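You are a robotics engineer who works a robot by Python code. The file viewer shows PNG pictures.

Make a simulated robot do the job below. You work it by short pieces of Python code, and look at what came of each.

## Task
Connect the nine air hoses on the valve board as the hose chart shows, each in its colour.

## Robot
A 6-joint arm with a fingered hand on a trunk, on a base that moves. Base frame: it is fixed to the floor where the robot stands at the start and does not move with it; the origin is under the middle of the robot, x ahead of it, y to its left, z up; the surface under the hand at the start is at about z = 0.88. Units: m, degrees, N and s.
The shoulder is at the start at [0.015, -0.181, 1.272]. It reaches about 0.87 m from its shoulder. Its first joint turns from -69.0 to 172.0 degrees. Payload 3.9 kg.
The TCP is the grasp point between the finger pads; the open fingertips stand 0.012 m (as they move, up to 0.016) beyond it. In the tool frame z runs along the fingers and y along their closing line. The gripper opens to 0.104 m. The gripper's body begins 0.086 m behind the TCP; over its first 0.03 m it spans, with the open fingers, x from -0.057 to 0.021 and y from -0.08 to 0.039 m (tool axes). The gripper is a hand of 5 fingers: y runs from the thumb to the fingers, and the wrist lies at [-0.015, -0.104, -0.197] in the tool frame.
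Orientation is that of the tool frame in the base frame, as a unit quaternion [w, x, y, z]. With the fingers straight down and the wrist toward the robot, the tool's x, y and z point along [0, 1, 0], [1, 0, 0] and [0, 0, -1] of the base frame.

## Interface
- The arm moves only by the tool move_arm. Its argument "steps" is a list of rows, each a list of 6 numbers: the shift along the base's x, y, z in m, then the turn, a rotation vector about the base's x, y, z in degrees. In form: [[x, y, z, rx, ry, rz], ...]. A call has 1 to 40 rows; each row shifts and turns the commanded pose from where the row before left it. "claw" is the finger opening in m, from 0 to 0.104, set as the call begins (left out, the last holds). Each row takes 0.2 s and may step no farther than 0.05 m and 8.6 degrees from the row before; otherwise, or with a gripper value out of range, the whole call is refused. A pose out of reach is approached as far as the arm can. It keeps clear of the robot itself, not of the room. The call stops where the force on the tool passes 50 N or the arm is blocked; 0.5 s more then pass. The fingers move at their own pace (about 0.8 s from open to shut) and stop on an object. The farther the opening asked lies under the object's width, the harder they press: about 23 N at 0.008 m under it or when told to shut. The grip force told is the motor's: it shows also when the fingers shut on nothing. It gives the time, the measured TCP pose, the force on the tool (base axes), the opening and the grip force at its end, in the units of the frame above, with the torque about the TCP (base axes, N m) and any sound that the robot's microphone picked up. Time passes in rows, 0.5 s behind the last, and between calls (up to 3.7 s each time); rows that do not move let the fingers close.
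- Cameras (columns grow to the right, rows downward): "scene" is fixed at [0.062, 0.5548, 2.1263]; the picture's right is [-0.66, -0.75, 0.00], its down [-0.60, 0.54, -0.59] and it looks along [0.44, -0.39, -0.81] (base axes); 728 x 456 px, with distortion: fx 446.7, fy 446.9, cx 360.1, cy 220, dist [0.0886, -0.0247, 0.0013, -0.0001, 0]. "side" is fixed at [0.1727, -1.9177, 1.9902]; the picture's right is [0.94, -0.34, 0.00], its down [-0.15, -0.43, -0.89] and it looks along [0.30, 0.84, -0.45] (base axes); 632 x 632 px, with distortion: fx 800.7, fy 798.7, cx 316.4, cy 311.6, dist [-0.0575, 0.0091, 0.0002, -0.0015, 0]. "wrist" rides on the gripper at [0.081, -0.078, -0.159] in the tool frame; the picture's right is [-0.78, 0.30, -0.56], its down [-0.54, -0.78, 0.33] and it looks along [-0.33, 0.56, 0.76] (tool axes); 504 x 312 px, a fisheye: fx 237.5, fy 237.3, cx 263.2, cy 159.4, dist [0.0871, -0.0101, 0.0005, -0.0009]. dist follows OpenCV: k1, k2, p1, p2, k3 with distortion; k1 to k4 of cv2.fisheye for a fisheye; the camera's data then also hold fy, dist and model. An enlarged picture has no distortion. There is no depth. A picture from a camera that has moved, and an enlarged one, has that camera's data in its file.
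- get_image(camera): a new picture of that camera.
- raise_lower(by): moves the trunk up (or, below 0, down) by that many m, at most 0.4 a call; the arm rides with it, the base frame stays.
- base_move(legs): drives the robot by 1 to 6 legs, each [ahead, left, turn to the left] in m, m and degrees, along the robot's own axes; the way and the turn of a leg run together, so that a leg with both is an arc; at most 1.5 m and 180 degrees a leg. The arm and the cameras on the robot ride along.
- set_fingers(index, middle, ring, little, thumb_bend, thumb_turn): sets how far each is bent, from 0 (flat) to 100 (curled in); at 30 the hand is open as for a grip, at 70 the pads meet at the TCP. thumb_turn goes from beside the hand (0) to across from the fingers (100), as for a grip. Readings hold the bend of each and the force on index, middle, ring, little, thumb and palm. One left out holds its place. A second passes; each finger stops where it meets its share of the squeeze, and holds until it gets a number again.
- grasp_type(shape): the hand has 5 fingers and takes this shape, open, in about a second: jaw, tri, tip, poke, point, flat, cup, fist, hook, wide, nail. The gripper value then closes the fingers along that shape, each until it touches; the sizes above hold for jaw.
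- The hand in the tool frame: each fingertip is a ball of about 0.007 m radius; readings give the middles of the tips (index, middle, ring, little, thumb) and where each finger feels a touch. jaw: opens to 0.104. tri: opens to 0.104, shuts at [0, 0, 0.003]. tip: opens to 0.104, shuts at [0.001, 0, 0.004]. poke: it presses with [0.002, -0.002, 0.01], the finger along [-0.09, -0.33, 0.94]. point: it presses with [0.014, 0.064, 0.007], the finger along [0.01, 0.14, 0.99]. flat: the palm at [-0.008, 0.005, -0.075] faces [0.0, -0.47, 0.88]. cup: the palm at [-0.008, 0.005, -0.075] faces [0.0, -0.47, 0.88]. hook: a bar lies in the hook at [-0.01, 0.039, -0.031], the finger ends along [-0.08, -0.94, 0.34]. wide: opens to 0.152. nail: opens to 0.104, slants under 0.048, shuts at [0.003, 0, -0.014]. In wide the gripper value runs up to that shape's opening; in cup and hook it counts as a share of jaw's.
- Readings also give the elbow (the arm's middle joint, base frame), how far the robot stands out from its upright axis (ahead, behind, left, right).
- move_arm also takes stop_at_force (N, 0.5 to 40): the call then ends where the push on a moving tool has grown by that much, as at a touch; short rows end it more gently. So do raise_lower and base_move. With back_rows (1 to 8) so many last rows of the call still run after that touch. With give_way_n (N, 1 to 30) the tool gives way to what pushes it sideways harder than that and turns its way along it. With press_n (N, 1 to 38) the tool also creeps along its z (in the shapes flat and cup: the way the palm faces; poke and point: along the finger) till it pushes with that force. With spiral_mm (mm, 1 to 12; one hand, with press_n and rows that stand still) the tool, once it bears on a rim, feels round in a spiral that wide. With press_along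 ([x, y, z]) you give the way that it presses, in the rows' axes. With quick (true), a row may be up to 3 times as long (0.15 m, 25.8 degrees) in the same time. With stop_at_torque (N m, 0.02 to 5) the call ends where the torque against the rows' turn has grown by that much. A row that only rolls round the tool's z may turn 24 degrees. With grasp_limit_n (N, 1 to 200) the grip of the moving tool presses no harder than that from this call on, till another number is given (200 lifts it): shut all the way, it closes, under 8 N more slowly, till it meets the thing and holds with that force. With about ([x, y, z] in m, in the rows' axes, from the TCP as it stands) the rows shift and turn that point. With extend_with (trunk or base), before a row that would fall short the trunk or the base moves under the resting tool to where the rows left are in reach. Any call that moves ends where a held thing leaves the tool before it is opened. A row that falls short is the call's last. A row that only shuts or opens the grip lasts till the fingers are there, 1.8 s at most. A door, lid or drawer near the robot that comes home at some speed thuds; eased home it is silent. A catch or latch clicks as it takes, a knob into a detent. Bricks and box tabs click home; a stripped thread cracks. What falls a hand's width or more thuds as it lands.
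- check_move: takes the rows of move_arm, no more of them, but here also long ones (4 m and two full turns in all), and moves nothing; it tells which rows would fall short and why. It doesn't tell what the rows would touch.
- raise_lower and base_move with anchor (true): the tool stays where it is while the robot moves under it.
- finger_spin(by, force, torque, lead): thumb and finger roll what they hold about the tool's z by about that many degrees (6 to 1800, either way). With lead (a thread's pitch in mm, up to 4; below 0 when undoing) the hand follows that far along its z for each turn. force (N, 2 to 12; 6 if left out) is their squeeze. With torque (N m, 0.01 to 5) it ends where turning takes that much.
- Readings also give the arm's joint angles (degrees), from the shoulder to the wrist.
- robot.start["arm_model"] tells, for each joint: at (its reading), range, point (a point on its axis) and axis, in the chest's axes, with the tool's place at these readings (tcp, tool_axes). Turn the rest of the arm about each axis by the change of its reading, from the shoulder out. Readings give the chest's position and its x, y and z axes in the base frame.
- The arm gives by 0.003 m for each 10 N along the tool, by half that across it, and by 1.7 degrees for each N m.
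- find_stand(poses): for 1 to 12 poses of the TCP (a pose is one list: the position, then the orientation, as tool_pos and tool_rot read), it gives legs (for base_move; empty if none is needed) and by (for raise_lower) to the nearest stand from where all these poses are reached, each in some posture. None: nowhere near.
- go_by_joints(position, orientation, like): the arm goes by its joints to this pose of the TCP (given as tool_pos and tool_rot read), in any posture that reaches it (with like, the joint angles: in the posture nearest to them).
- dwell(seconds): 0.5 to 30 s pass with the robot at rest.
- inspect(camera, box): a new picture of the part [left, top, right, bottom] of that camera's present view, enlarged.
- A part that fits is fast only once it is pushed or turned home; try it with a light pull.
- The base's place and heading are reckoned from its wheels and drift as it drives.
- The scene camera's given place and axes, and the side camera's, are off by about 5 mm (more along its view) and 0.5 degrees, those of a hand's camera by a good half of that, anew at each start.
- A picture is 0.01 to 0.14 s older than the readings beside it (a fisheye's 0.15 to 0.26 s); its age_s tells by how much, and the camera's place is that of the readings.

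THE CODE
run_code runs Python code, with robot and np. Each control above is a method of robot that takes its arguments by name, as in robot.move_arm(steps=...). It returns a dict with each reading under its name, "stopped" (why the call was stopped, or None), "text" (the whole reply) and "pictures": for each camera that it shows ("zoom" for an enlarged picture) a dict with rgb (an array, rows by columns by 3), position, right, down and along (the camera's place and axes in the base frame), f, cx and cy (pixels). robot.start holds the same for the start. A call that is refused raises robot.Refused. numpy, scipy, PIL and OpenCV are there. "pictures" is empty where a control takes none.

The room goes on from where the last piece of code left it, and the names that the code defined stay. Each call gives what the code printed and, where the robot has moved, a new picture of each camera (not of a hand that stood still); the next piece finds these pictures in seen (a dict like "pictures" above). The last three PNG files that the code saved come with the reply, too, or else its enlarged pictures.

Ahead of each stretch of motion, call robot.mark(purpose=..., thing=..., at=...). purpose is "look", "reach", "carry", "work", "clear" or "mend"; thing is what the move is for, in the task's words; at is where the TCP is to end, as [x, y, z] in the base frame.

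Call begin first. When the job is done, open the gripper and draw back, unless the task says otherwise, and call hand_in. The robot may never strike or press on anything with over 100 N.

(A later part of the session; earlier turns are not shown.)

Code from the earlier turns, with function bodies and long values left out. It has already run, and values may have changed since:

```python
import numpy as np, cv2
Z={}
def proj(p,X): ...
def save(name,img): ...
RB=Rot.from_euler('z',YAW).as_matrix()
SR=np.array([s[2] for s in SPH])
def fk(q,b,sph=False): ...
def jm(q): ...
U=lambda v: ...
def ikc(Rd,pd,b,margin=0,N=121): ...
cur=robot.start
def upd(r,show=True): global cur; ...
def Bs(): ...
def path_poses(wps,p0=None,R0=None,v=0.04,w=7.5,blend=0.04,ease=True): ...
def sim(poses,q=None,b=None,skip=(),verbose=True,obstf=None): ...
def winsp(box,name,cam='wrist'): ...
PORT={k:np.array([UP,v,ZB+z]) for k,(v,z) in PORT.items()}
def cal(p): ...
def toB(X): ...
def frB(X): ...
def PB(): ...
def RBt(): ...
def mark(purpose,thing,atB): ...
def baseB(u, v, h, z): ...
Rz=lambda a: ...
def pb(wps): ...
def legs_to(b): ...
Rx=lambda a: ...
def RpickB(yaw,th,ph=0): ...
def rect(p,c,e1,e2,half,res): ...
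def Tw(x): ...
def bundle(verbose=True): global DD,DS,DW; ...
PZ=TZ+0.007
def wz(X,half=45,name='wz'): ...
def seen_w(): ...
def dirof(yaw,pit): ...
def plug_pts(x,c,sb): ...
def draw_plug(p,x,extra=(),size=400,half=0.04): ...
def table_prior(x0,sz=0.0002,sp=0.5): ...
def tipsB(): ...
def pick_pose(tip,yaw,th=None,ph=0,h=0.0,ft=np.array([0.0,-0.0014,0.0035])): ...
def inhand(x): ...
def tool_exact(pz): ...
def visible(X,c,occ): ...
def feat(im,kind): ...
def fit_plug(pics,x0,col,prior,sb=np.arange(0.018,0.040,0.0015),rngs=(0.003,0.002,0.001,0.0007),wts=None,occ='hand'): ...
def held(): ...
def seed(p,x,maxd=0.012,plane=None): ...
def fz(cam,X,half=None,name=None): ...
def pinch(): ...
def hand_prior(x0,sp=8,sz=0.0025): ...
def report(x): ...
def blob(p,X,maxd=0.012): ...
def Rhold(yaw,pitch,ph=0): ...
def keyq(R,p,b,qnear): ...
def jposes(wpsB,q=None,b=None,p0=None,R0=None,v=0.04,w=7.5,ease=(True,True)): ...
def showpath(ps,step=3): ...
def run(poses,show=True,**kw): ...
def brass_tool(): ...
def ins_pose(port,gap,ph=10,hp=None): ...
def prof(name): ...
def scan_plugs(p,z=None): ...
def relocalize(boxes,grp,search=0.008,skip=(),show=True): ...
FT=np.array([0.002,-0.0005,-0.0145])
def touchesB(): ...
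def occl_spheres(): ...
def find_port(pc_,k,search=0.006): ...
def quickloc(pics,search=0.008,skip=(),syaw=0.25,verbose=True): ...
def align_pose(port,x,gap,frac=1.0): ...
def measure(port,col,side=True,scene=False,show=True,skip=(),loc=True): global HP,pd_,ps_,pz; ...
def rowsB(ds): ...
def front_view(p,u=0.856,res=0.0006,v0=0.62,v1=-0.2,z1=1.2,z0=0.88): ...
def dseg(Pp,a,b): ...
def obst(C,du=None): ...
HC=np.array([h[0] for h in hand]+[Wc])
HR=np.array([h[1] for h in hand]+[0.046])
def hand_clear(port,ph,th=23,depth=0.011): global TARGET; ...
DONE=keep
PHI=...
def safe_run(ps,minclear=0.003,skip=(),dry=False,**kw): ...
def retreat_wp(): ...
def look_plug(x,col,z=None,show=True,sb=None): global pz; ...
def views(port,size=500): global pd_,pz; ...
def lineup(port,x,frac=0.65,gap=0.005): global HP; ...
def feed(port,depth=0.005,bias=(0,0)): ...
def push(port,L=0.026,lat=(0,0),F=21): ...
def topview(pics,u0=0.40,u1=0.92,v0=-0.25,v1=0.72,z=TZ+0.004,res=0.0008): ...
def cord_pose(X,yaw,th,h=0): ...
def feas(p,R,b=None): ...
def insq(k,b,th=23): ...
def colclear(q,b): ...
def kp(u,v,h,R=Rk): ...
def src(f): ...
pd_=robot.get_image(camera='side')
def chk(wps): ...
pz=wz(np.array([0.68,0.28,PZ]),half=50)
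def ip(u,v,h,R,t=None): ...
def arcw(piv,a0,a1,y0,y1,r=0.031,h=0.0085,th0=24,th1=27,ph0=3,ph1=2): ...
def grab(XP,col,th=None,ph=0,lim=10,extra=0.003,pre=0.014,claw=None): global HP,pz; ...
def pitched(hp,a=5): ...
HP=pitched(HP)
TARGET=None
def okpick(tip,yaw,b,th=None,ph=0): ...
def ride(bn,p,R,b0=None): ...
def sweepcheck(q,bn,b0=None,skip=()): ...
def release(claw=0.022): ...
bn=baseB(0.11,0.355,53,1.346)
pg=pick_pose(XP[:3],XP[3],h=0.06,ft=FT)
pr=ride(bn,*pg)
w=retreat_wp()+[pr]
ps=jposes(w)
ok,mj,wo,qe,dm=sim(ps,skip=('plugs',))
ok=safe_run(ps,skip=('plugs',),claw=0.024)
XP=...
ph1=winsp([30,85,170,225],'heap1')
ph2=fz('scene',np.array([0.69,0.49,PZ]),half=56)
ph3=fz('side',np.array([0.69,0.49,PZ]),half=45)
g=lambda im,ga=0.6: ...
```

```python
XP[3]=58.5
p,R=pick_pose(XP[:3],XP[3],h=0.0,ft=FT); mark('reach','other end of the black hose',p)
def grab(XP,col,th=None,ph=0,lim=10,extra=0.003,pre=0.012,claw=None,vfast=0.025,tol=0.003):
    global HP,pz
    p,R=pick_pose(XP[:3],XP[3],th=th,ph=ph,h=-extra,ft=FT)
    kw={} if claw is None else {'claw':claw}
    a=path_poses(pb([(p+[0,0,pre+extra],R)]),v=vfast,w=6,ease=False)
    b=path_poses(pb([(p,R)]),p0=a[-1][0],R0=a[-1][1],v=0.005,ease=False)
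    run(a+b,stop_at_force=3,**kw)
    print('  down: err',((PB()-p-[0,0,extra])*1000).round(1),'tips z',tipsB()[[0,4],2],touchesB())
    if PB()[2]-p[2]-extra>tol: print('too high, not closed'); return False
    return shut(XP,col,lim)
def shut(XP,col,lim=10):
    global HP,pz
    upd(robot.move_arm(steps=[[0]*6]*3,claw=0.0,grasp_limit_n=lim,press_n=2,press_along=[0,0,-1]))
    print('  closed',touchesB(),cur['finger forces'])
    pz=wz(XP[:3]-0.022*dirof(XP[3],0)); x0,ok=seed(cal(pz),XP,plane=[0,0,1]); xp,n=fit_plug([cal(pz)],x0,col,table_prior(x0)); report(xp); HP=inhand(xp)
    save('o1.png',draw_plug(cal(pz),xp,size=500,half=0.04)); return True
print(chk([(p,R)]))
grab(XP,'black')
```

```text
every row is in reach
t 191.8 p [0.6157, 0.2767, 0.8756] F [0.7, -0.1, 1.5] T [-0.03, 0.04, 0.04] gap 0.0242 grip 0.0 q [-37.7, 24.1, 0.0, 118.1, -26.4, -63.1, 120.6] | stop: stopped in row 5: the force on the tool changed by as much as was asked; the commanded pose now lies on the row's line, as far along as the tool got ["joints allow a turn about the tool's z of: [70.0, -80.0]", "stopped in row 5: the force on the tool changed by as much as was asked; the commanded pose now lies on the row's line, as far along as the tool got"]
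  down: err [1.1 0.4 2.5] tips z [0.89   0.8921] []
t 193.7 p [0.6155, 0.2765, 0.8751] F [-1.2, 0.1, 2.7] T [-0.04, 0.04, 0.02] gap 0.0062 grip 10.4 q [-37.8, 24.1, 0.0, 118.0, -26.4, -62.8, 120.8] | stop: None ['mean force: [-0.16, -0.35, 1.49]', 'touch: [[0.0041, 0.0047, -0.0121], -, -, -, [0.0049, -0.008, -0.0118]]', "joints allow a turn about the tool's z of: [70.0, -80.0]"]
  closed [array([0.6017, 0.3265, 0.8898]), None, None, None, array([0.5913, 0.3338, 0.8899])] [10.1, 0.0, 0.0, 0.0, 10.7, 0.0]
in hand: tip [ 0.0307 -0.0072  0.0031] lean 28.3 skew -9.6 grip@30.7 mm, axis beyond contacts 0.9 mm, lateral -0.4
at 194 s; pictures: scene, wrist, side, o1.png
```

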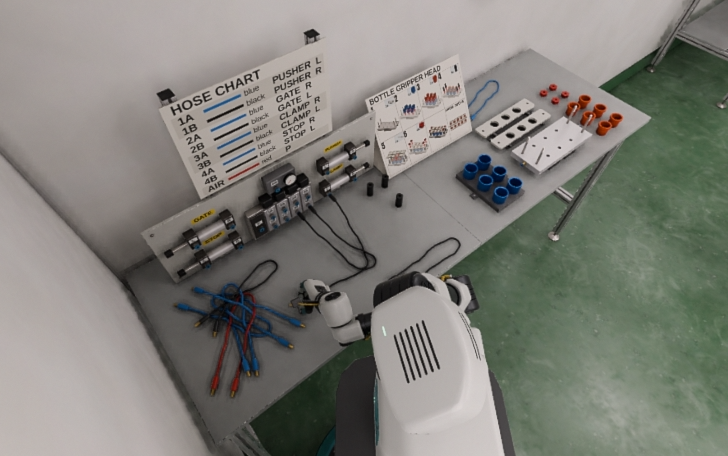

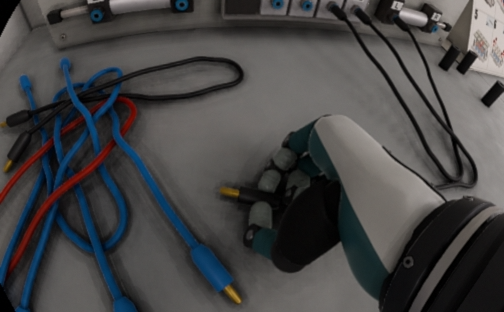

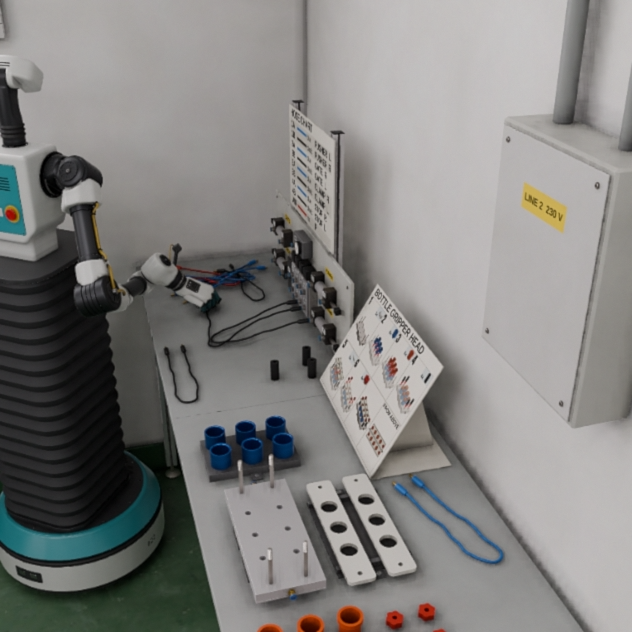

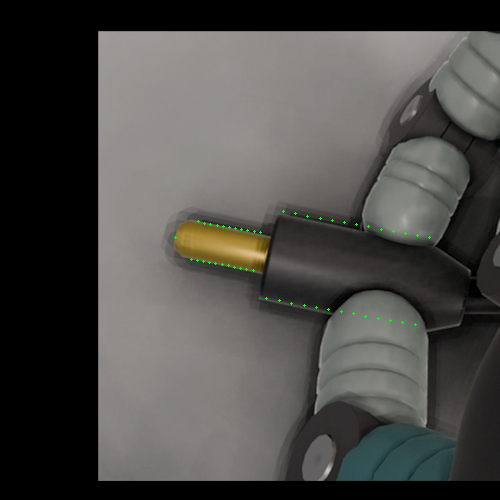

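```python
def carry(port,mid,col,dry=False,ph=None,gap=0.018,pit=7,thing=None,lift=0.025,appr=(-0.03,0.0,0.02),**kw):
    global TARGET,HP
    TARGET=port; ph=PHI[port] if ph is None else ph
    hp=pitched(HP,pit) if pit else HP
    p,R=ins_pose(port,gap,ph,hp=hp)
    w=([(PB()+[0,0,lift],RBt())] if lift else [])+list(mid)+[(p+np.array(appr),R),(p,R)]
    ps=jposes(w); mark('carry',thing or '%s hose end to port %s'%(col,port),p)
    pf,Rf=ins_pose(port,-0.021,ph,hp=hp); qf=feas(pf,Rf); print('final q',None if qf is None else qf.round(0))
    ok=safe_run(ps,skip=('table',),dry=dry or qf is None,**kw)
    if ok: HP=hp
    return ok
port='STOP L'
ok=carry(port,[(np.array([0.67,0.39,0.965]),Rhold(32,0,8))],'black')
if ok: x2=measure(port,'black')
```

```text
final q [ 49.  16.   0.  37. -16. -94. 148.]
  sim 14 rows ok True margin 5 maxstep 11 q [  39.   14.    0.   54.  -15. -103.  149.] {'board': (0.042, 13, 28), 'cyl': (0.039, 13, 28), 'ports': (0.058, 13, 3)}
    (0.60,0.32,0.90) (0.66,0.37,0.95) (0.71,0.44,0.99) (0.75,0.48,0.96) (0.79,0.49,0.93)
t 197.7 p [0.8246, 0.4224, 0.9247] F [0.7, -0.8, -0.2] T [-0.01, 0.02, 0.03] gap 0.006 grip 10.1 q [40.1, 14.0, 0.0, 51.4, -15.5, -101.7, 149.0] | stop: None ['touch: [[0.0045, 0.0054, -0.012], -, -, -, [0.0041, -0.0073, -0.0106]]', "joints allow a turn about the tool's z of: [30.0, -310.0]"]
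no ports
tri [ 0.4 -0.   1.1] 0.8
in hand: tip [ 0.0316 -0.0056  0.0042] lean 23.9 skew -7.3 grip@31.6 mm, axis beyond contacts 3.1 mm, lateral -0.7
tip-port mm [-13.    1.4  -6. ] yaw -1.7 pitch -3.6 [39, 41]
at 198 s; pictures: scene, wrist, side, o1.png
```

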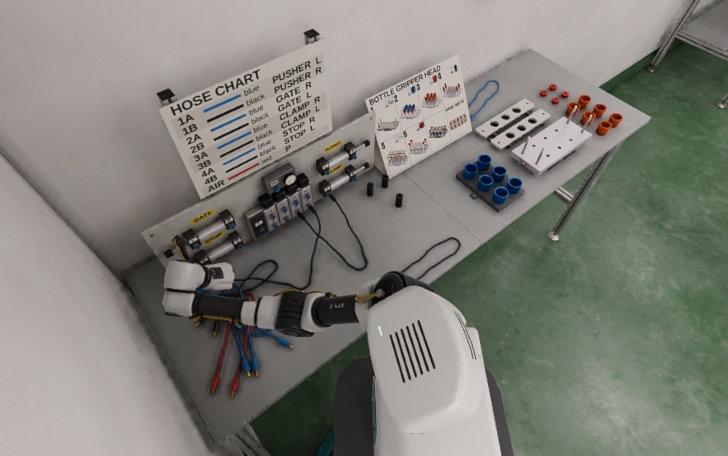

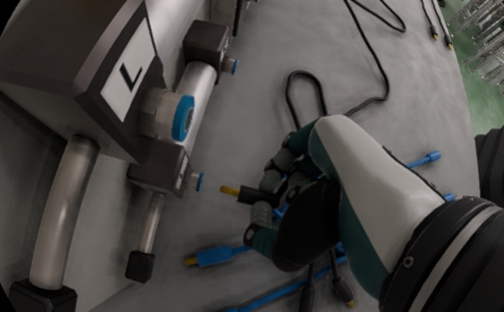

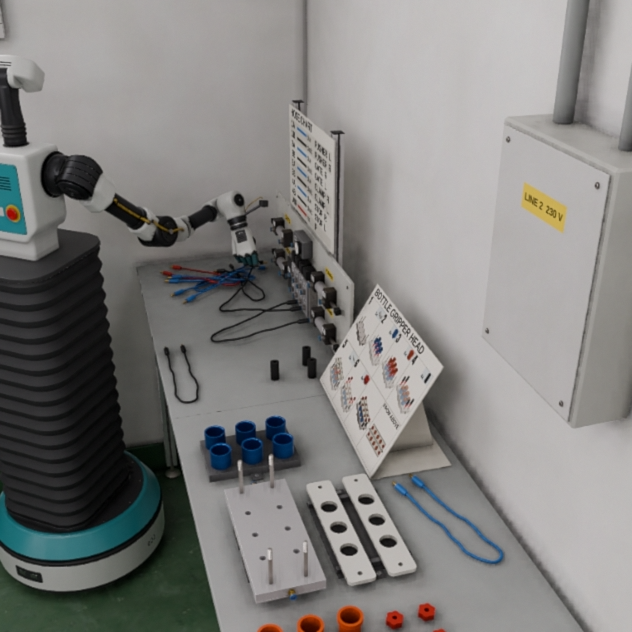

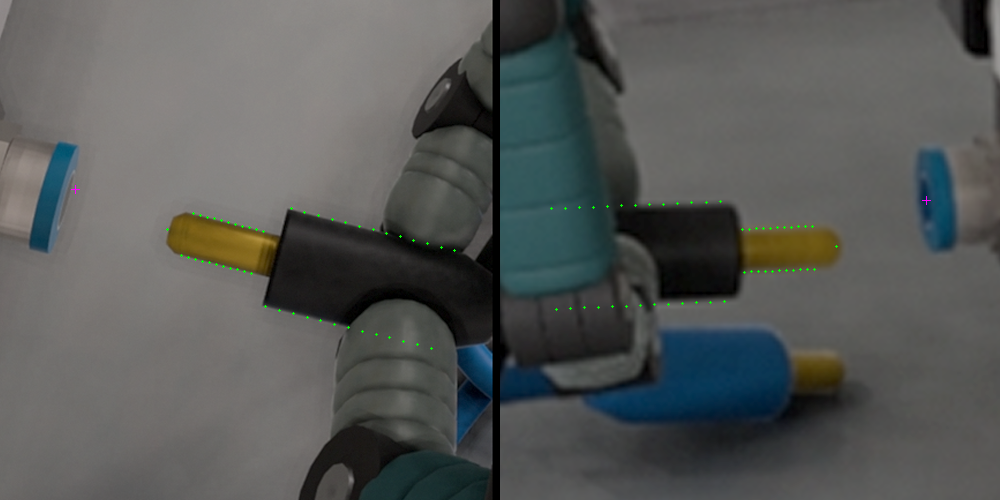

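```python
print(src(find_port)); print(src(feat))
def find_port2(pc_,k,search=0.006,dbg=False):
    X=PORT[k]; dep=(X-pc_['position'])@pc_['along']
    if dep<0.03: return None
    a=np.linspace(0,2*np.pi,48,endpoint=False); ring=np.c_[0*a,np.cos(a),np.sin(a)]*0.0075
    uv=proj(pc_,np.r_[X+ring,X+ring+[0.003,0,0]]).astype(np.float32); h,w=pc_['rgb'].shape[:2]
    if uv[:,0].min()<3 or uv[:,1].min()<3 or uv[:,0].max()>w-3 or uv[:,1].max()>h-3: return None
    M=cv2.moments(cv2.convexHull(uv)); c0=np.array([M['m10'],M['m01']])/M['m00']; ppm=pc_['f']/dep
    m=(feat(pc_['rgb'],'blue')>0.5).astype(np.uint8); n,lab,stt,cen=cv2.connectedComponentsWithStats(m); best=None
    for i in range(1,n):
        if np.linalg.norm(cen[i]-c0)>(search+0.003)*ppm or stt[i,4]<0.2*M['m00']: continue
        pts=np.argwhere(lab==i)[:,::-1].astype(np.float32); hull=cv2.convexHull(pts); M1=cv2.moments(hull)
        ar=(M1['m00']+0.5*cv2.arcLength(hull,True))/M['m00']; c1=np.array([M1['m10'],M1['m01']])/max(M1['m00'],1e-6)
        if dbg: print('   ',k,'area',round(ar,2),'shift mm',((c1-c0)/ppm*1000).round(1))
        if 0.8<ar<1.2 and np.linalg.norm(c1-c0)<search*ppm: best=(proj(pc_,X)+c1-c0,ar)
    return best
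for p_ in (pz,Z['loc'],pd_):
    print([ (k,find_port2(cal(p_),k,dbg=True) is not None) for k in ('STOP L','STOP R','GATE L','GATE R','P')])
```

```text
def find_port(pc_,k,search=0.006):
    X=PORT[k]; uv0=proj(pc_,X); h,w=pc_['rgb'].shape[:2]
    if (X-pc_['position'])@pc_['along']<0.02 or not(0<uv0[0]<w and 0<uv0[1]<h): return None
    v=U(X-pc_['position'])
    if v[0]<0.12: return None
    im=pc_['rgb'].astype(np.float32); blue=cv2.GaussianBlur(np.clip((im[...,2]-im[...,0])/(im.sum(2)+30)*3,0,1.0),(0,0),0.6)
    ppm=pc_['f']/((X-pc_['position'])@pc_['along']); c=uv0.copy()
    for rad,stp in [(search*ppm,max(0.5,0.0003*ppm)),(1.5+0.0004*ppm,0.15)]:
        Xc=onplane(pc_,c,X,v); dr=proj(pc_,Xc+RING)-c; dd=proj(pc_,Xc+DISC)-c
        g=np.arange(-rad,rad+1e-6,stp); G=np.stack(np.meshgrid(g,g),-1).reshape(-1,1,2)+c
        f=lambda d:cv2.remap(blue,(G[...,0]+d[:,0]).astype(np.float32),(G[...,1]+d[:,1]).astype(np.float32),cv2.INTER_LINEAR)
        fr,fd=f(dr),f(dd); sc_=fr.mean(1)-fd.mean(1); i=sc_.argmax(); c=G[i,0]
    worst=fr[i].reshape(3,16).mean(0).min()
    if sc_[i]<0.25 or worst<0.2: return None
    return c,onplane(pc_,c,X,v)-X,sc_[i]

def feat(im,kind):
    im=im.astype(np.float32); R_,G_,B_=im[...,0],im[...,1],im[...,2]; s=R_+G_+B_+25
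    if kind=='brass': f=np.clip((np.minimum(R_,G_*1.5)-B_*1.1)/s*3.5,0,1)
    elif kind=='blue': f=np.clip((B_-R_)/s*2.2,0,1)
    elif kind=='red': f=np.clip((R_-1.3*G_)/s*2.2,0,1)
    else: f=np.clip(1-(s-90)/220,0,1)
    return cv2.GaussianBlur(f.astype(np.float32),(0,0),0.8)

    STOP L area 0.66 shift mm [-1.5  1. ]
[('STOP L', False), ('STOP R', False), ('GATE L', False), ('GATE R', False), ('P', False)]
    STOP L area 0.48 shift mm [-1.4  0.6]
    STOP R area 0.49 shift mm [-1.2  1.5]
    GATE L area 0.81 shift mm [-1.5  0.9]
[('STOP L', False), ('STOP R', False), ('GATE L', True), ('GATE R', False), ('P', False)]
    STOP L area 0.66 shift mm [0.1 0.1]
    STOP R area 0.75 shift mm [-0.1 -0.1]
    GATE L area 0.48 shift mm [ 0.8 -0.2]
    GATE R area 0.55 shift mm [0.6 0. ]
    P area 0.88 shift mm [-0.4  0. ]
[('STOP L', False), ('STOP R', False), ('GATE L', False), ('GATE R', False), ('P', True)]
at 198 s; pictures: none, as the robot has not moved
```

```python
def find_port2(pc_,k,search=0.006,dbg=False):
    X=PORT[k]; dep=(X-pc_['position'])@pc_['along']
    if dep<0.03: return None
    a=np.linspace(0,2*np.pi,48,endpoint=False); ring=np.c_[0*a,np.cos(a),np.sin(a)]*0.0073
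    uv=proj(pc_,np.r_[X+ring,X+ring+[0.003,0,0]]).astype(np.float32); h,w=pc_['rgb'].shape[:2]
    if uv[:,0].min()<3 or uv[:,1].min()<3 or uv[:,0].max()>w-3 or uv[:,1].max()>h-3: return None
    M=cv2.moments(cv2.convexHull(uv)); c0=np.array([M['m10'],M['m01']])/M['m00']; ppm=pc_['f']/dep
    im=pc_['rgb'].astype(np.float32); bl=cv2.GaussianBlur((im[...,2]-im[...,0])/(im.sum(2)+25),(0,0),0.7)
    yy,xx=np.mgrid[:h,:w]; near=np.hypot(xx-c0[0],yy-c0[1])<(search+0.006)*ppm; top=np.percentile(bl[near],98)
    if top<0.1: return None
    n,lab,stt,cen=cv2.connectedComponentsWithStats((bl>0.4*top).astype(np.uint8)); best=None
    for i in range(1,n):
        if np.linalg.norm(cen[i]-c0)>(search+0.003)*ppm or stt[i,4]<0.2*M['m00']: continue
        pts=np.argwhere(lab==i)[:,::-1].astype(np.float32); hull=cv2.convexHull(pts); M1=cv2.moments(hull)
        ar=(M1['m00']+0.5*cv2.arcLength(hull,True))/M['m00']; c1=np.array([M1['m10'],M1['m01']])/max(M1['m00'],1e-6)
        if dbg: print('   ',k,'area',round(ar,2),'shift mm',((c1-c0)/ppm*1000).round(1))
        if 0.78<ar<1.2 and np.linalg.norm(c1-c0)<search*ppm: best=(proj(pc_,X)+c1-c0,ar)
    return best
for p_ in (pz,Z['loc'],pd_):
    print([ (k,find_port2(cal(p_),k,dbg=True) is not None) for k in ('STOP L','STOP R','GATE L','GATE R','P')])
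find_port1=find_port
def find_port(pc_,k,search=0.006):
    if U(PORT[k]-pc_['position'])[0]>0.35: return find_port1(pc_,k,search)
    return find_port2(pc_,k,search) or find_port1(pc_,k,search)
x2=measure(port,'black')
```

```text
STOP L area 0.75 shift mm [-1.5  1.1]
[('STOP L', False), ('STOP R', False), ('GATE L', False), ('GATE R', False), ('P', False)]
    STOP L area 0.74 shift mm [-1.4  0.9]
    STOP R area 0.78 shift mm [-1.2  1.4]
    GATE L area 0.88 shift mm [-1.4  0.8]
[('STOP L', False), ('STOP R', True), ('GATE L', True), ('GATE R', False), ('P', False)]
    STOP L area 0.81 shift mm [0.1 0.2]
    STOP R area 0.91 shift mm [-0.1 -0.2]
    GATE L area 0.69 shift mm [0.6 0. ]
    GATE R area 0.75 shift mm [0.4 0.3]
    P area 1.06 shift mm [-0.4  0.1]
[('STOP L', True), ('STOP R', True), ('GATE L', False), ('GATE R', False), ('P', True)]
loc shift [-1.1 -1.2  0.4] 0.04 [('STOP R', np.float64(0.5)), ('GATE L', np.float64(0.1))]
tri [0.8 0.1 2.3] 1.2
in hand: tip [ 0.0314 -0.0057  0.0038] lean 23.6 skew -7.4 grip@31.2 mm, axis beyond contacts 3.0 mm, lateral -0.8
tip-port mm [-14.4   0.3  -5.4] yaw -1.6 pitch -3.3 [38, 35]
at 198 s; pictures: o1.png
```

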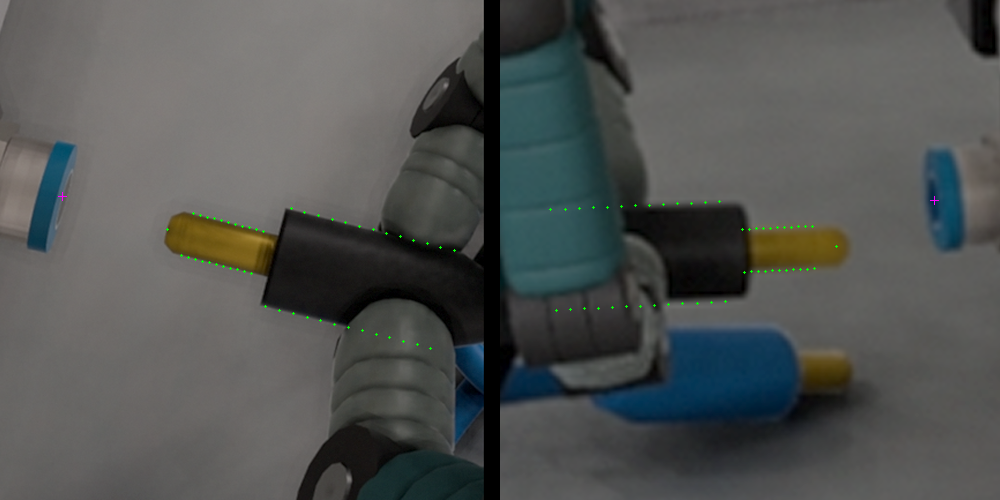

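```python
exec(src(find_port2).replace('0.78<ar','0.68<ar'))
mark('work','black hose end into port STOP L',PB()+[0.03,0,0.005])
if lineup(port,x2):
    d=feed(port); views(port)
```

```text
sim 8 rows ok True margin 14 maxstep 3 q [ 48.  16.   0.  38. -17. -92. 148.] {'board': (0.004, 7, 28), 'cyl': (0.015, 7, 15), 'ports': (0.017, 7, 3)}
t 198.5 p [0.8335, 0.4215, 0.9279] F [-1.2, -0.2, -0.1] T [0.01, 0.01, 0.0] gap 0.006 grip 9.9 q [40.0, 14.3, 0.0, 51.5, -16.8, -100.0, 148.7] | stop: None ['touch: [[0.0045, 0.0044, -0.0122], -, -, -, [0.0035, -0.008, -0.0109]]', "joints allow a turn about the tool's z of: [30.0, -310.0]"]
  off [-5.7  0.6 -1. ]
t 199.8 p [0.843, 0.4194, 0.9275] F [-3.8, 0.1, 0.1] T [-0.03, -0.05, -0.01] gap 0.006 grip 10.0 q [42.3, 14.7, 0.0, 47.1, -16.9, -97.8, 148.6] | stop: None ['touch: [[0.0035, 0.0048, -0.0123], -, -, -, [0.0025, -0.0077, -0.011]]', "joints allow a turn about the tool's z of: [30.0, -300.0]"]
  fed [ 3.9 -0.7 -1.4] F [-3.8 -0.2  0.1] [9.8, 0.1, 0.0, 0.0, 8.4, 0.0]
at 200 s; pictures: scene, wrist, side, o1.png
```

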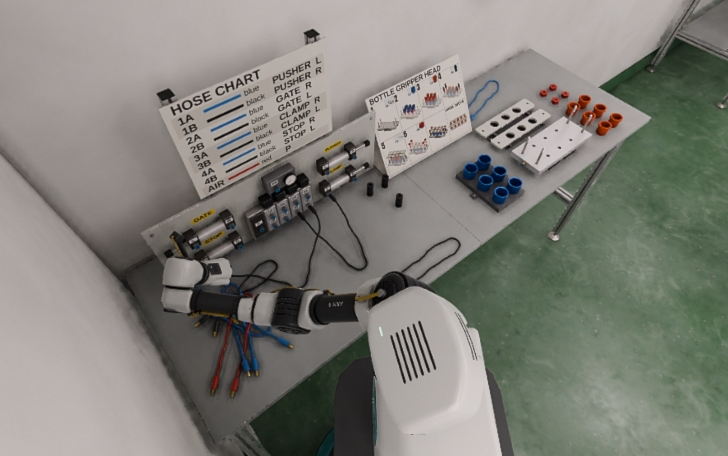

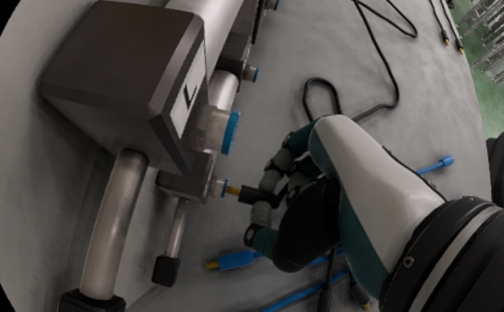

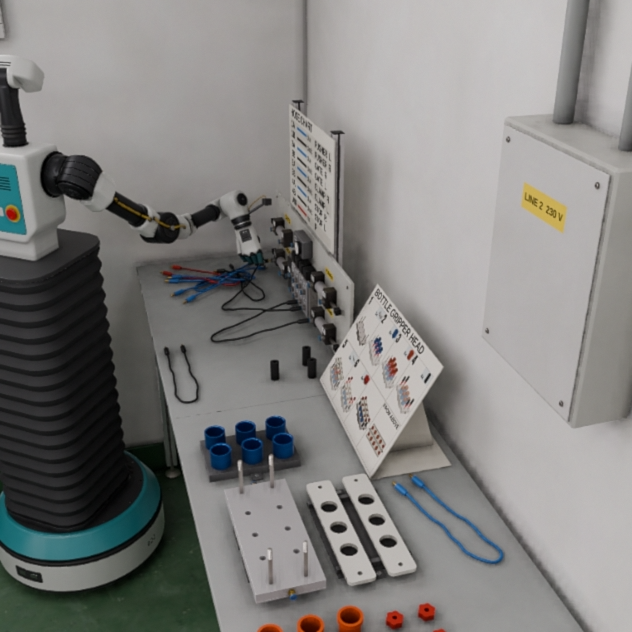

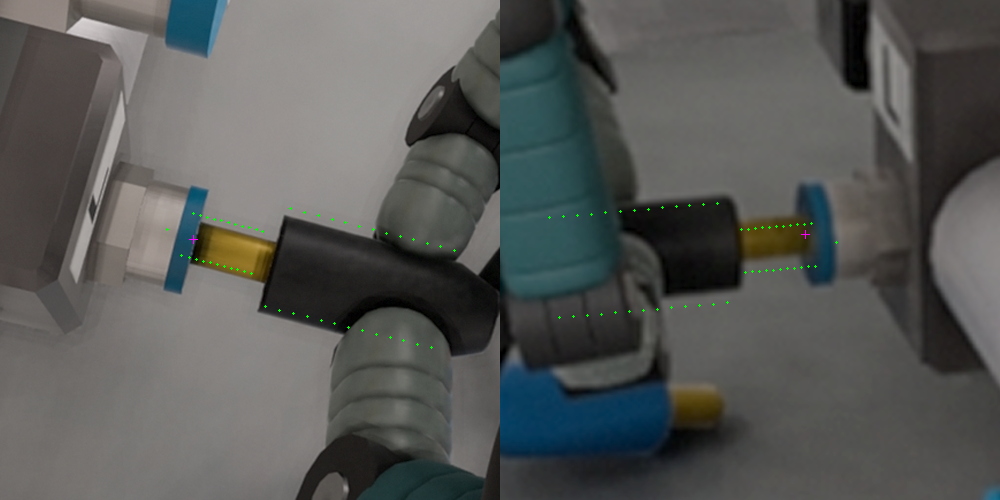

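```python
okp=push(port,L=0.023,lat=(0.0007,0.001)); print(okp); views(port)
```

```text
t 202.0 p [0.8582, 0.4189, 0.927] F [-21.9, -0.2, 0.6] T [-0.01, -0.24, -0.02] gap 0.0058 grip 21.9 q [47.5, 15.5, 0.0, 36.9, -17.1, -92.6, 148.7] | stop: None ['touch: [[0.0009, 0.0051, -0.0115], -, -, -, [0.002, -0.0068, -0.0116]]', "joints allow a turn about the tool's z of: [20.0, -250.0]", 'heard: snap']
  pushed [15.2  0.7 -0.5] F [-21.8  -2.    0.6] [24.9, 0.0, 0.0, 0.0, 21.0, 0.1]
True
at 202 s; pictures: scene, wrist, side, o1.png
```

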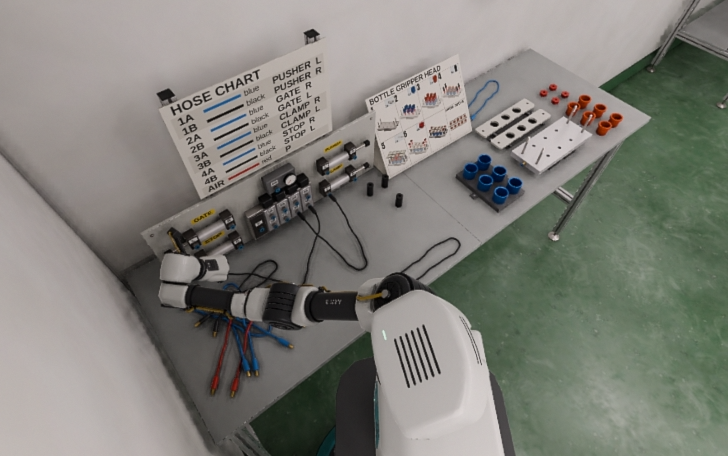

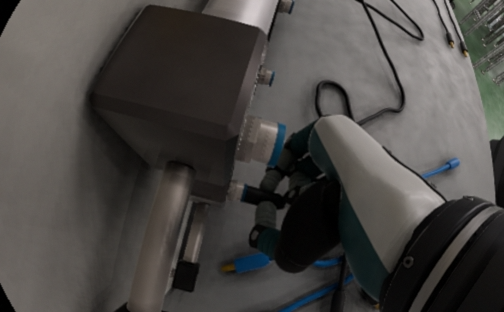

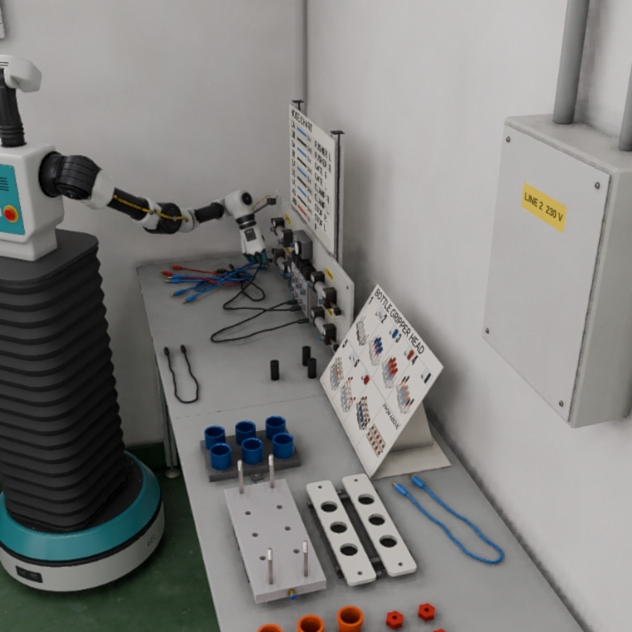

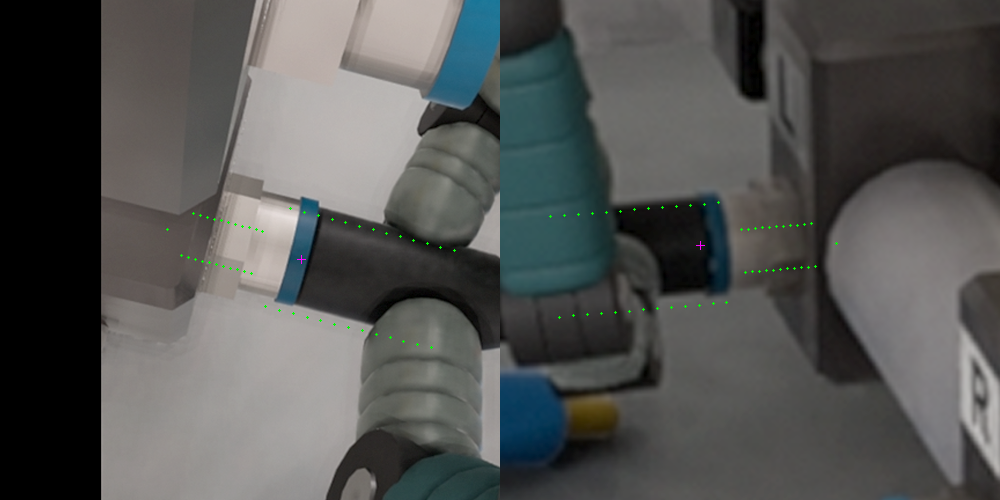

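```python
DONE.add('STOP L'); TARGET=None
ps3=fz('scene',np.array([0.53,0.57,PZ]),half=60)
for o in scan_plugs(cal(ps3)): 
    if o[2]>30: print(o)
HEAP={'A1':(0.8422,0.5622,34.1),'A2':(0.8212,0.6231,36),'K1':(0.7212,0.605,95.4),'K2':(0.6577,0.5782,140.9),'C1':(0.494,0.4216,201.8),'C2':(0.5233,0.3617,205.2),'B1':(0.4889,0.5379,161.4),'B2':(0.5014,0.5544,167.1),'R1':(0.515,0.6565,140),'R2':(0.479,0.620,137)}
def pickinfo(x,b=None,th=None,ph=0):
    b=Bs() if b is None else b
    p,R=pick_pose([x[0],x[1],PZ],x[2],th=th,ph=ph,ft=FT); out=[]
    for q in ikc(RB@R,frB(p),b):
        o=obst(fk(q,b,True)[2]); o={k:round(float((v-SR).min()),3) for k,v in o.items() if k!='table' and (v-SR).min()<0.02}
        out.append((q.round(0).tolist(),round(jm(q)),round(colclear(q,b)*1000),o))
    return out
for k,x in HEAP.items():
    print(k); 
    for o in pickinfo(x): print('    ',o)
```

```text
('blue', array([  0.4939,   0.4219,   0.889 , 201.3705,   0.022 ]), 56, 1.0)
('blue', array([  0.489 ,   0.5383,   0.889 , 160.6379,  -0.0126]), 56, 1.0)
('blue', array([  0.5016,   0.5547,   0.889 , 166.9566,   0.0033]), 56, 0.99)
('red', array([  0.5198,   0.6537,   0.889 , 138.7791,   0.022 ]), 52, 0.99)
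A1
     ([32.0, 21.0, 0.0, 59.0, 155.0, 75.0, -67.0], 9, 81, {'cyl': 0.018, 'ports': 0.01, 'plugs': -0.001})
     ([34.0, 9.0, 0.0, 45.0, -38.0, -67.0, 126.0], 32, 44, {'cyl': 0.018, 'ports': 0.01, 'plugs': -0.001})
A2
     ([38.0, 14.0, 0.0, 52.0, 148.0, 73.0, -66.0], 16, 72, {})
     ([40.0, 4.0, 0.0, 34.0, -44.0, -65.0, 130.0], 27, 51, {})
K1
     ([10.0, 33.0, 0.0, 78.0, -156.0, 45.0, -126.0], 8, 113, {})
     ([10.0, 16.0, 0.0, 84.0, 4.0, -50.0, 59.0], 39, 41, {})
K2
     ([11.0, 30.0, 0.0, 83.0, 57.0, -58.0, 1.0], 53, 100, {})
     ([14.0, 35.0, 0.0, 59.0, -103.0, 52.0, 154.0], 18, 123, {})
C1
     ([-1.0, 39.0, 0.0, 97.0, 84.0, -90.0, -44.0], 25, 134, {})
     ([1.0, 39.0, 0.0, 72.0, -96.0, 89.0, 113.0], 26, 136, {})
C2
     ([-4.0, 48.0, 0.0, 93.0, 93.0, -89.0, -53.0], 26, 170, {})
     ([-1.0, 46.0, 0.0, 67.0, -90.0, 92.0, 103.0], 23, 161, {})
B1
     ([-8.0, 28.0, 0.0, 109.0, 59.0, -65.0, -5.0], 35, 89, {})
     ([-6.0, 35.0, 0.0, 86.0, -102.0, 57.0, 152.0], 20, 118, {})
B2
     ([-0.0, 26.0, 0.0, 102.0, 62.0, -72.0, -12.0], 42, 80, {})
     ([2.0, 32.0, 0.0, 79.0, -104.0, 65.0, 145.0], 27, 106, {})
R1
     ([4.0, 6.0, 0.0, 101.0, 29.0, -64.0, 11.0], 29, -9, {})
R2
     ([-5.0, 25.0, 0.0, 97.0, -133.0, 49.0, -171.0], 1, 74, {})
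     ([-6.0, 5.0, 0.0, 111.0, 24.0, -63.0, 14.0], 28, -19, {})
at 202 s; pictures: 361_zoom.png
```

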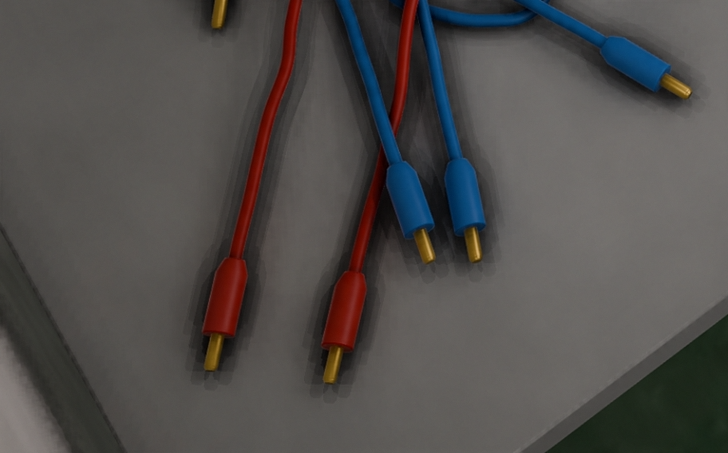

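```python
x=HEAP['A1']
def handobs(p,R):
    o=obst(frB(HC@R.T+p)); return {k:(round(float((v-HR).min())*1000),int((v-HR).argmin())) for k,v in o.items() if k!='table' and (v-HR).min()<0.02}
for th in (22,28,34):
  for ph in (-10,-5,0,5):
    for dy in (0,12):
        tip=np.array([x[0],x[1],PZ])-0.035*dirof(x[2],0)+0.035*dirof(x[2]+dy,0)
        p,R=pick_pose(tip,x[2]+dy,th=th,ph=ph,ft=FT); print(th,ph,dy,handobs(p,R))
print(HC[:24].round(3),HR[:24])
```

```text
22 -10 0 {'cyl': (18, 17), 'ports': (14, 16), 'plugs': (2, 19)}
22 -10 12 {'cyl': (13, 17), 'ports': (12, 16), 'plugs': (0, 19)}
22 -5 0 {'cyl': (16, 17), 'ports': (11, 16), 'plugs': (0, 19)}
22 -5 12 {'cyl': (11, 17), 'ports': (8, 16), 'plugs': (-4, 8)}
22 0 0 {'cyl': (15, 17), 'ports': (8, 16), 'plugs': (0, 19)}
22 0 12 {'cyl': (10, 17), 'ports': (6, 16), 'plugs': (-9, 8)}
22 5 0 {'cyl': (15, 17), 'ports': (6, 16), 'plugs': (-3, 8)}
22 5 12 {'cyl': (8, 16), 'ports': (4, 16), 'plugs': (-14, 8)}
28 -10 0 {'cyl': (20, 17), 'ports': (16, 16), 'plugs': (2, 16)}
28 -10 12 {'cyl': (14, 17), 'ports': (11, 16), 'plugs': (-1, 19)}
28 -5 0 {'cyl': (18, 17), 'ports': (12, 16), 'plugs': (0, 16)}
28 -5 12 {'cyl': (12, 17), 'ports': (8, 16), 'plugs': (-3, 8)}
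28 0 0 {'cyl': (18, 17), 'ports': (10, 16), 'plugs': (-1, 16)}
28 0 12 {'cyl': (11, 17), 'ports': (6, 16), 'plugs': (-7, 8)}
28 5 0 {'cyl': (18, 17), 'ports': (9, 16), 'plugs': (-5, 5)}
28 5 12 {'cyl': (11, 17), 'ports': (4, 16), 'plugs': (-10, 8)}
34 -10 0 {'ports': (17, 16), 'plugs': (0, 16)}
34 -10 12 {'cyl': (15, 17), 'ports': (12, 16), 'plugs': (1, 19)}
34 -5 0 {'ports': (15, 16), 'plugs': (-1, 16)}
34 -5 12 {'cyl': (14, 17), 'ports': (9, 16), 'plugs': (-2, 5)}
34 0 0 {'cyl': (20, 17), 'ports': (13, 16), 'plugs': (-1, 16)}
34 0 12 {'cyl': (13, 17), 'ports': (7, 16), 'plugs': (-7, 5)}
34 5 0 {'cyl': (20, 17), 'ports': (12, 16), 'plugs': (-7, 5)}
34 5 12 {'cyl': (13, 17), 'ports': (6, 16), 'plugs': (-12, 5)}
[[-0.015 -0.068 -0.149]
 [-0.015 -0.058 -0.135]
 [-0.015 -0.046 -0.119]
 [ 0.008 -0.03  -0.112]
 [ 0.008 -0.005 -0.1  ]
 [ 0.008  0.022 -0.084]
 [-0.017 -0.03  -0.112]
 [-0.017 -0.005 -0.1  ]
 [-0.017  0.022 -0.084]
 [-0.042 -0.03  -0.112]
 [-0.042 -0.005 -0.1  ]
 [-0.042  0.022 -0.084]
 [ 0.    -0.035 -0.077]
 [ 0.    -0.038 -0.055]
 [ 0.001 -0.037 -0.038]
 [ 0.002 -0.034 -0.022]
 [ 0.008  0.038 -0.058]
 [ 0.006  0.038 -0.04 ]
 [ 0.005  0.025 -0.023]
 [-0.01   0.033 -0.06 ]
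 [-0.01   0.03  -0.036]
 [-0.01   0.01  -0.03 ]
 [-0.028  0.03  -0.06 ]
 [-0.028  0.027 -0.04 ]] [0.036  0.033  0.026  0.017  0.017  0.017  0.017  0.017  0.017  0.017  0.017  0.017  0.018  0.013  0.0105 0.0095 0.0095 0.0095 0.008  0.0095 0.0095 0.0095
 0.0095 0.0095]
at 202 s; pictures: none, as the robot has not moved
```

```python
D0=set(DONE)
def hc_scan(port,extra,th=22):
    global DONE
    DONE=D0|set(extra); out=[(ph,)+hand_clear(port,ph,th=th,depth=0.014) for ph in range(-20,61,8)]; DONE=set(D0); return out
for port_,ex in (('1B',['P','2B']),('1B',['P']),('1B',['2B']),('2B',['P','1B']),('2B',['P']),('2B',['4A']),('STOP R',['P']),('P',['STOP R','1B','2B']),('P',['STOP R','1B','2B','1A']),('4A',[]),('4A',['3A']),('3A',['4A']),('3A',['2A','4A']),('2A',['3A']),('1A',['P','2A'])):
    print(port_,ex,[(a,b) for a,b,c,d in hc_scan(port_,ex)])
```

```text
1B ['P', '2B'] [(-20, -15), (-12, -14), (-4, -9), (4, -7), (12, -2), (20, -4), (28, -12), (36, -14), (44, -20), (52, -24), (60, -13)]
1B ['P'] [(-20, -15), (-12, -14), (-4, -9), (4, -7), (12, -2), (20, 1), (28, -12), (36, -12), (44, -20), (52, -24), (60, -13)]
1B ['2B'] [(-20, -12), (-12, -5), (-4, 8), (4, 4), (12, 0), (20, -4), (28, -12), (36, -14), (44, -20), (52, -24), (60, -13)]
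2B ['P', '1B'] [(-20, -8), (-12, -7), (-4, -5), (4, -1), (12, -7), (20, -12), (28, -12), (36, -19), (44, -18), (52, -3), (60, 0)]
2B ['P'] [(-20, -3), (-12, 7), (-4, 8), (4, 4), (12, -7), (20, -12), (28, -12), (36, -19), (44, -18), (52, -3), (60, 0)]
2B ['4A'] [(-20, -3), (-12, 7), (-4, 8), (4, 4), (12, -7), (20, -12), (28, -12), (36, -19), (44, -18), (52, -3), (60, -1)]
STOP R ['P'] [(-20, -5), (-12, -5), (-4, 9), (4, 20), (12, 19), (20, 13), (28, 9), (36, 5), (44, -4), (52, -10), (60, -8)]
P ['STOP R', '1B', '2B'] [(-20, 1), (-12, 13), (-4, 10), (4, 9), (12, 9), (20, 11), (28, 13), (36, 8), (44, -5), (52, -11), (60, -23)]
P ['STOP R', '1B', '2B', '1A'] [(-20, 1), (-12, 1), (-4, -6), (4, -10), (12, -9), (20, -10), (28, -7), (36, -2), (44, -5), (52, -11), (60, -23)]
4A [] [(-20, -3), (-12, -9), (-4, 3), (4, 10), (12, 13), (20, 16), (28, 20), (36, 20), (44, 20), (52, 20), (60, 20)]
4A ['3A'] [(-20, -8), (-12, -9), (-4, -5), (4, -1), (12, 4), (20, 8), (28, 13), (36, 18), (44, 20), (52, 20), (60, 20)]
3A ['4A'] [(-20, 7), (-12, 7), (-4, 8), (4, 4), (12, 0), (20, -4), (28, -10), (36, -14), (44, -9), (52, -3), (60, 1)]
3A ['2A', '4A'] [(-20, -8), (-12, -7), (-4, -5), (4, -1), (12, 0), (20, -4), (28, -10), (36, -14), (44, -9), (52, -3), (60, 1)]
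2A ['3A'] [(-20, 7), (-12, 7), (-4, 8), (4, 4), (12, 0), (20, -4), (28, -10), (36, -14), (44, -9), (52, -3), (60, 1)]
1A ['P', '2A'] [(-20, 8), (-12, 12), (-4, 8), (4, 4), (12, 0), (20, -4), (28, -10), (36, -14), (44, -9), (52, -3), (60, -4)]
at 202 s; pictures: none, as the robot has not moved
```

```python
HCo=HC.copy()
def openmodel(gap):
    H=HC.copy(); d=(gap-0.007)/2
    for i,f in ((16,0.42),(17,0.72),(18,0.95)): H[i,1]+=d*f
    for i,f in ((13,0.3),(14,0.6),(15,0.9)): H[i,1]-=d*f
    return H
def handobs(p,R,gap=0.007,lim=0.02):
    H=openmodel(gap); o=obst(frB(H@R.T+p)); return {k:(round(float((v-HR).min())*1000),int((v-HR).argmin())) for k,v in o.items() if k!='table' and (v-HR).min()<lim}
XP=np.array([0.8422,0.5622,PZ,34.1,0]); left=dirof(XP[3]+90,0); fw=dirof(XP[3],0)
for gap,off in ((0.024,0.003),(0.034,0.008),(0.04,0.011),(0.046,0.014)):
    for ph in (0,-4):
        print(gap,off,ph,[handobs(*pick_pose(XP[:3]+left*off,XP[3]-4,ph=ph,h=h,ft=FT),gap=gap) for h in (0,0.01)])
```

```text
0.024 0.003 0 [{'cyl': (20, 17), 'ports': (14, 16), 'plugs': (0, 16)}, {'cyl': (19, 17), 'ports': (12, 17), 'plugs': (-3, 16)}]
0.024 0.003 -4 [{'ports': (16, 16), 'plugs': (1, 16)}, {'ports': (12, 17), 'plugs': (0, 16)}]
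0.034 0.008 0 [{'ports': (16, 16), 'plugs': (2, 16)}, {'ports': (13, 17), 'plugs': (-1, 16)}]
0.034 0.008 -4 [{'ports': (18, 16), 'plugs': (3, 16)}, {'ports': (13, 17), 'plugs': (2, 16)}]
0.04 0.011 0 [{'ports': (18, 16), 'plugs': (3, 16)}, {'ports': (14, 17), 'plugs': (0, 16)}]
0.04 0.011 -4 [{'ports': (19, 17), 'plugs': (4, 16)}, {'ports': (14, 17), 'plugs': (3, 16)}]
0.046 0.014 0 [{'ports': (19, 16), 'plugs': (4, 16)}, {'ports': (15, 17), 'plugs': (2, 16)}]
0.046 0.014 -4 [{'ports': (20, 17), 'plugs': (5, 16)}, {'ports': (14, 17), 'plugs': (5, 16)}]
at 202 s; pictures: none, as the robot has not moved
```

```python
release()
pg=pick_pose(XP[:3]+left*0.026-fw*0.008,XP[3]-4,ph=-4,h=0.03,ft=FT)
rw=retreat_wp()
w=[rw[0],(rw[1][0]+[0,0.012,0],rw[1][1]),(np.array([0.785,0.555,0.945]),RpickB(22,26,3)),pg]
ps=jposes(w,v=0.03); 
print([handobs(toB(p),RB.T@R,gap=0.03,lim=0.012) for p,R in ps])
mark('reach','top blue hose plug in the heap',pg[0])
ok=safe_run(ps,skip=('plugs','table'),dry=True)
```

```text
t 203.4 p [0.8622, 0.4172, 0.9313] F [-0.8, -0.4, -0.8] T [-0.02, 0.02, 0.05] gap 0.0227 grip 0.0 q [46.9, 15.6, 0.0, 39.2, -17.1, -93.6, 148.4] | stop: None ["joints allow a turn about the tool's z of: [20.0, -260.0]"]
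[{}, {}, {}, {}, {}, {}, {}, {}, {}, {}]
  sim 10 rows ok True margin 7 maxstep 10 q [ 35.   5.   0.  48. -45. -76. 127.] {'board': (0.013, 0, 28), 'cyl': (0.021, 0, 15), 'ports': (0.025, 0, 3), 'wall': (0.031, 7, 33)}
    (0.83,0.49,0.94) (0.78,0.51,0.96) (0.78,0.55,0.95) (0.80,0.56,0.91)
NOT RUN True {} every row is in reach
at 203 s; pictures: scene, wrist, side
```

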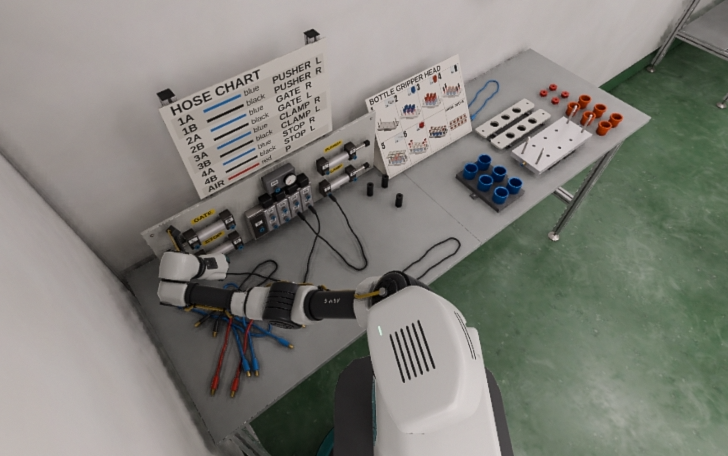

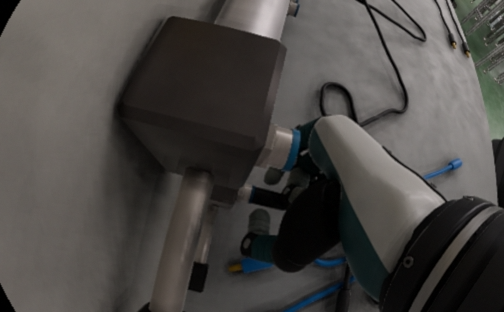

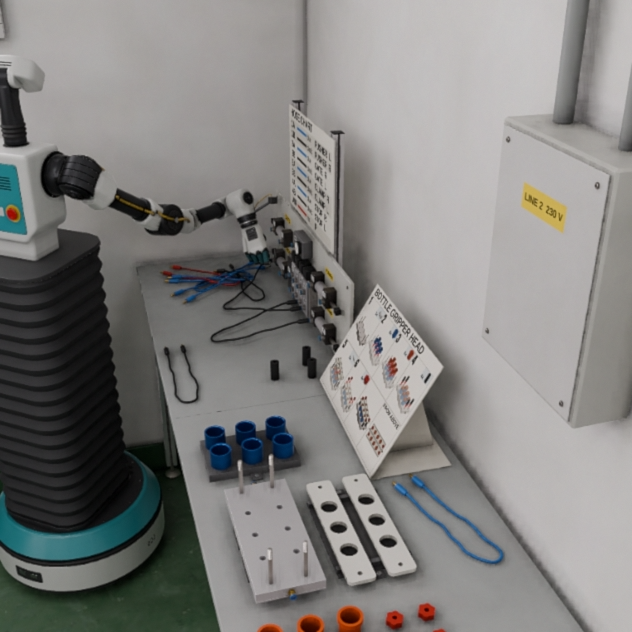

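```python
ok=safe_run(ps,skip=('plugs','table'),claw=0.04)
XP=look_plug(XP,'blue'); print(tipsB().round(4))
pa=winsp([150,60,400,312],'a'); save('a.png',g(pa['rgb'])); pd_=fz('side',np.array([0.81,0.52,0.92])); save('b.png',g(pd_['rgb']))
```

```text
sim 10 rows ok True margin 7 maxstep 10 q [ 35.   5.   0.  48. -45. -76. 127.] {'board': (0.013, 0, 28), 'cyl': (0.021, 0, 15), 'ports': (0.025, 0, 3), 'wall': (0.031, 7, 33)}
    (0.83,0.49,0.94) (0.78,0.51,0.96) (0.78,0.55,0.95) (0.80,0.56,0.91)
t 206.6 p [0.8351, 0.4935, 0.8999] F [-0.2, 0.4, -0.1] T [-0.01, -0.02, -0.03] gap 0.0403 grip 0.0 q [35.5, 5.2, 0.0, 44.8, -45.3, -75.2, 128.4] | stop: None ["joints allow a turn about the tool's z of: [40.0, -220.0]"]
plug [ 0.8402  0.5612  0.889  38.3087  0.0442] [51] moved [-2. -1. -0.] 4.2 True
[[0.808  0.538  0.9172]
 [0.7702 0.5537 0.9398]
 [0.7532 0.5478 0.939 ]
 [0.7411 0.5424 0.9398]
 [0.7792 0.5859 0.9141]]
at 207 s; pictures: scene, wrist, side, o1.png, a.png, b.png
```

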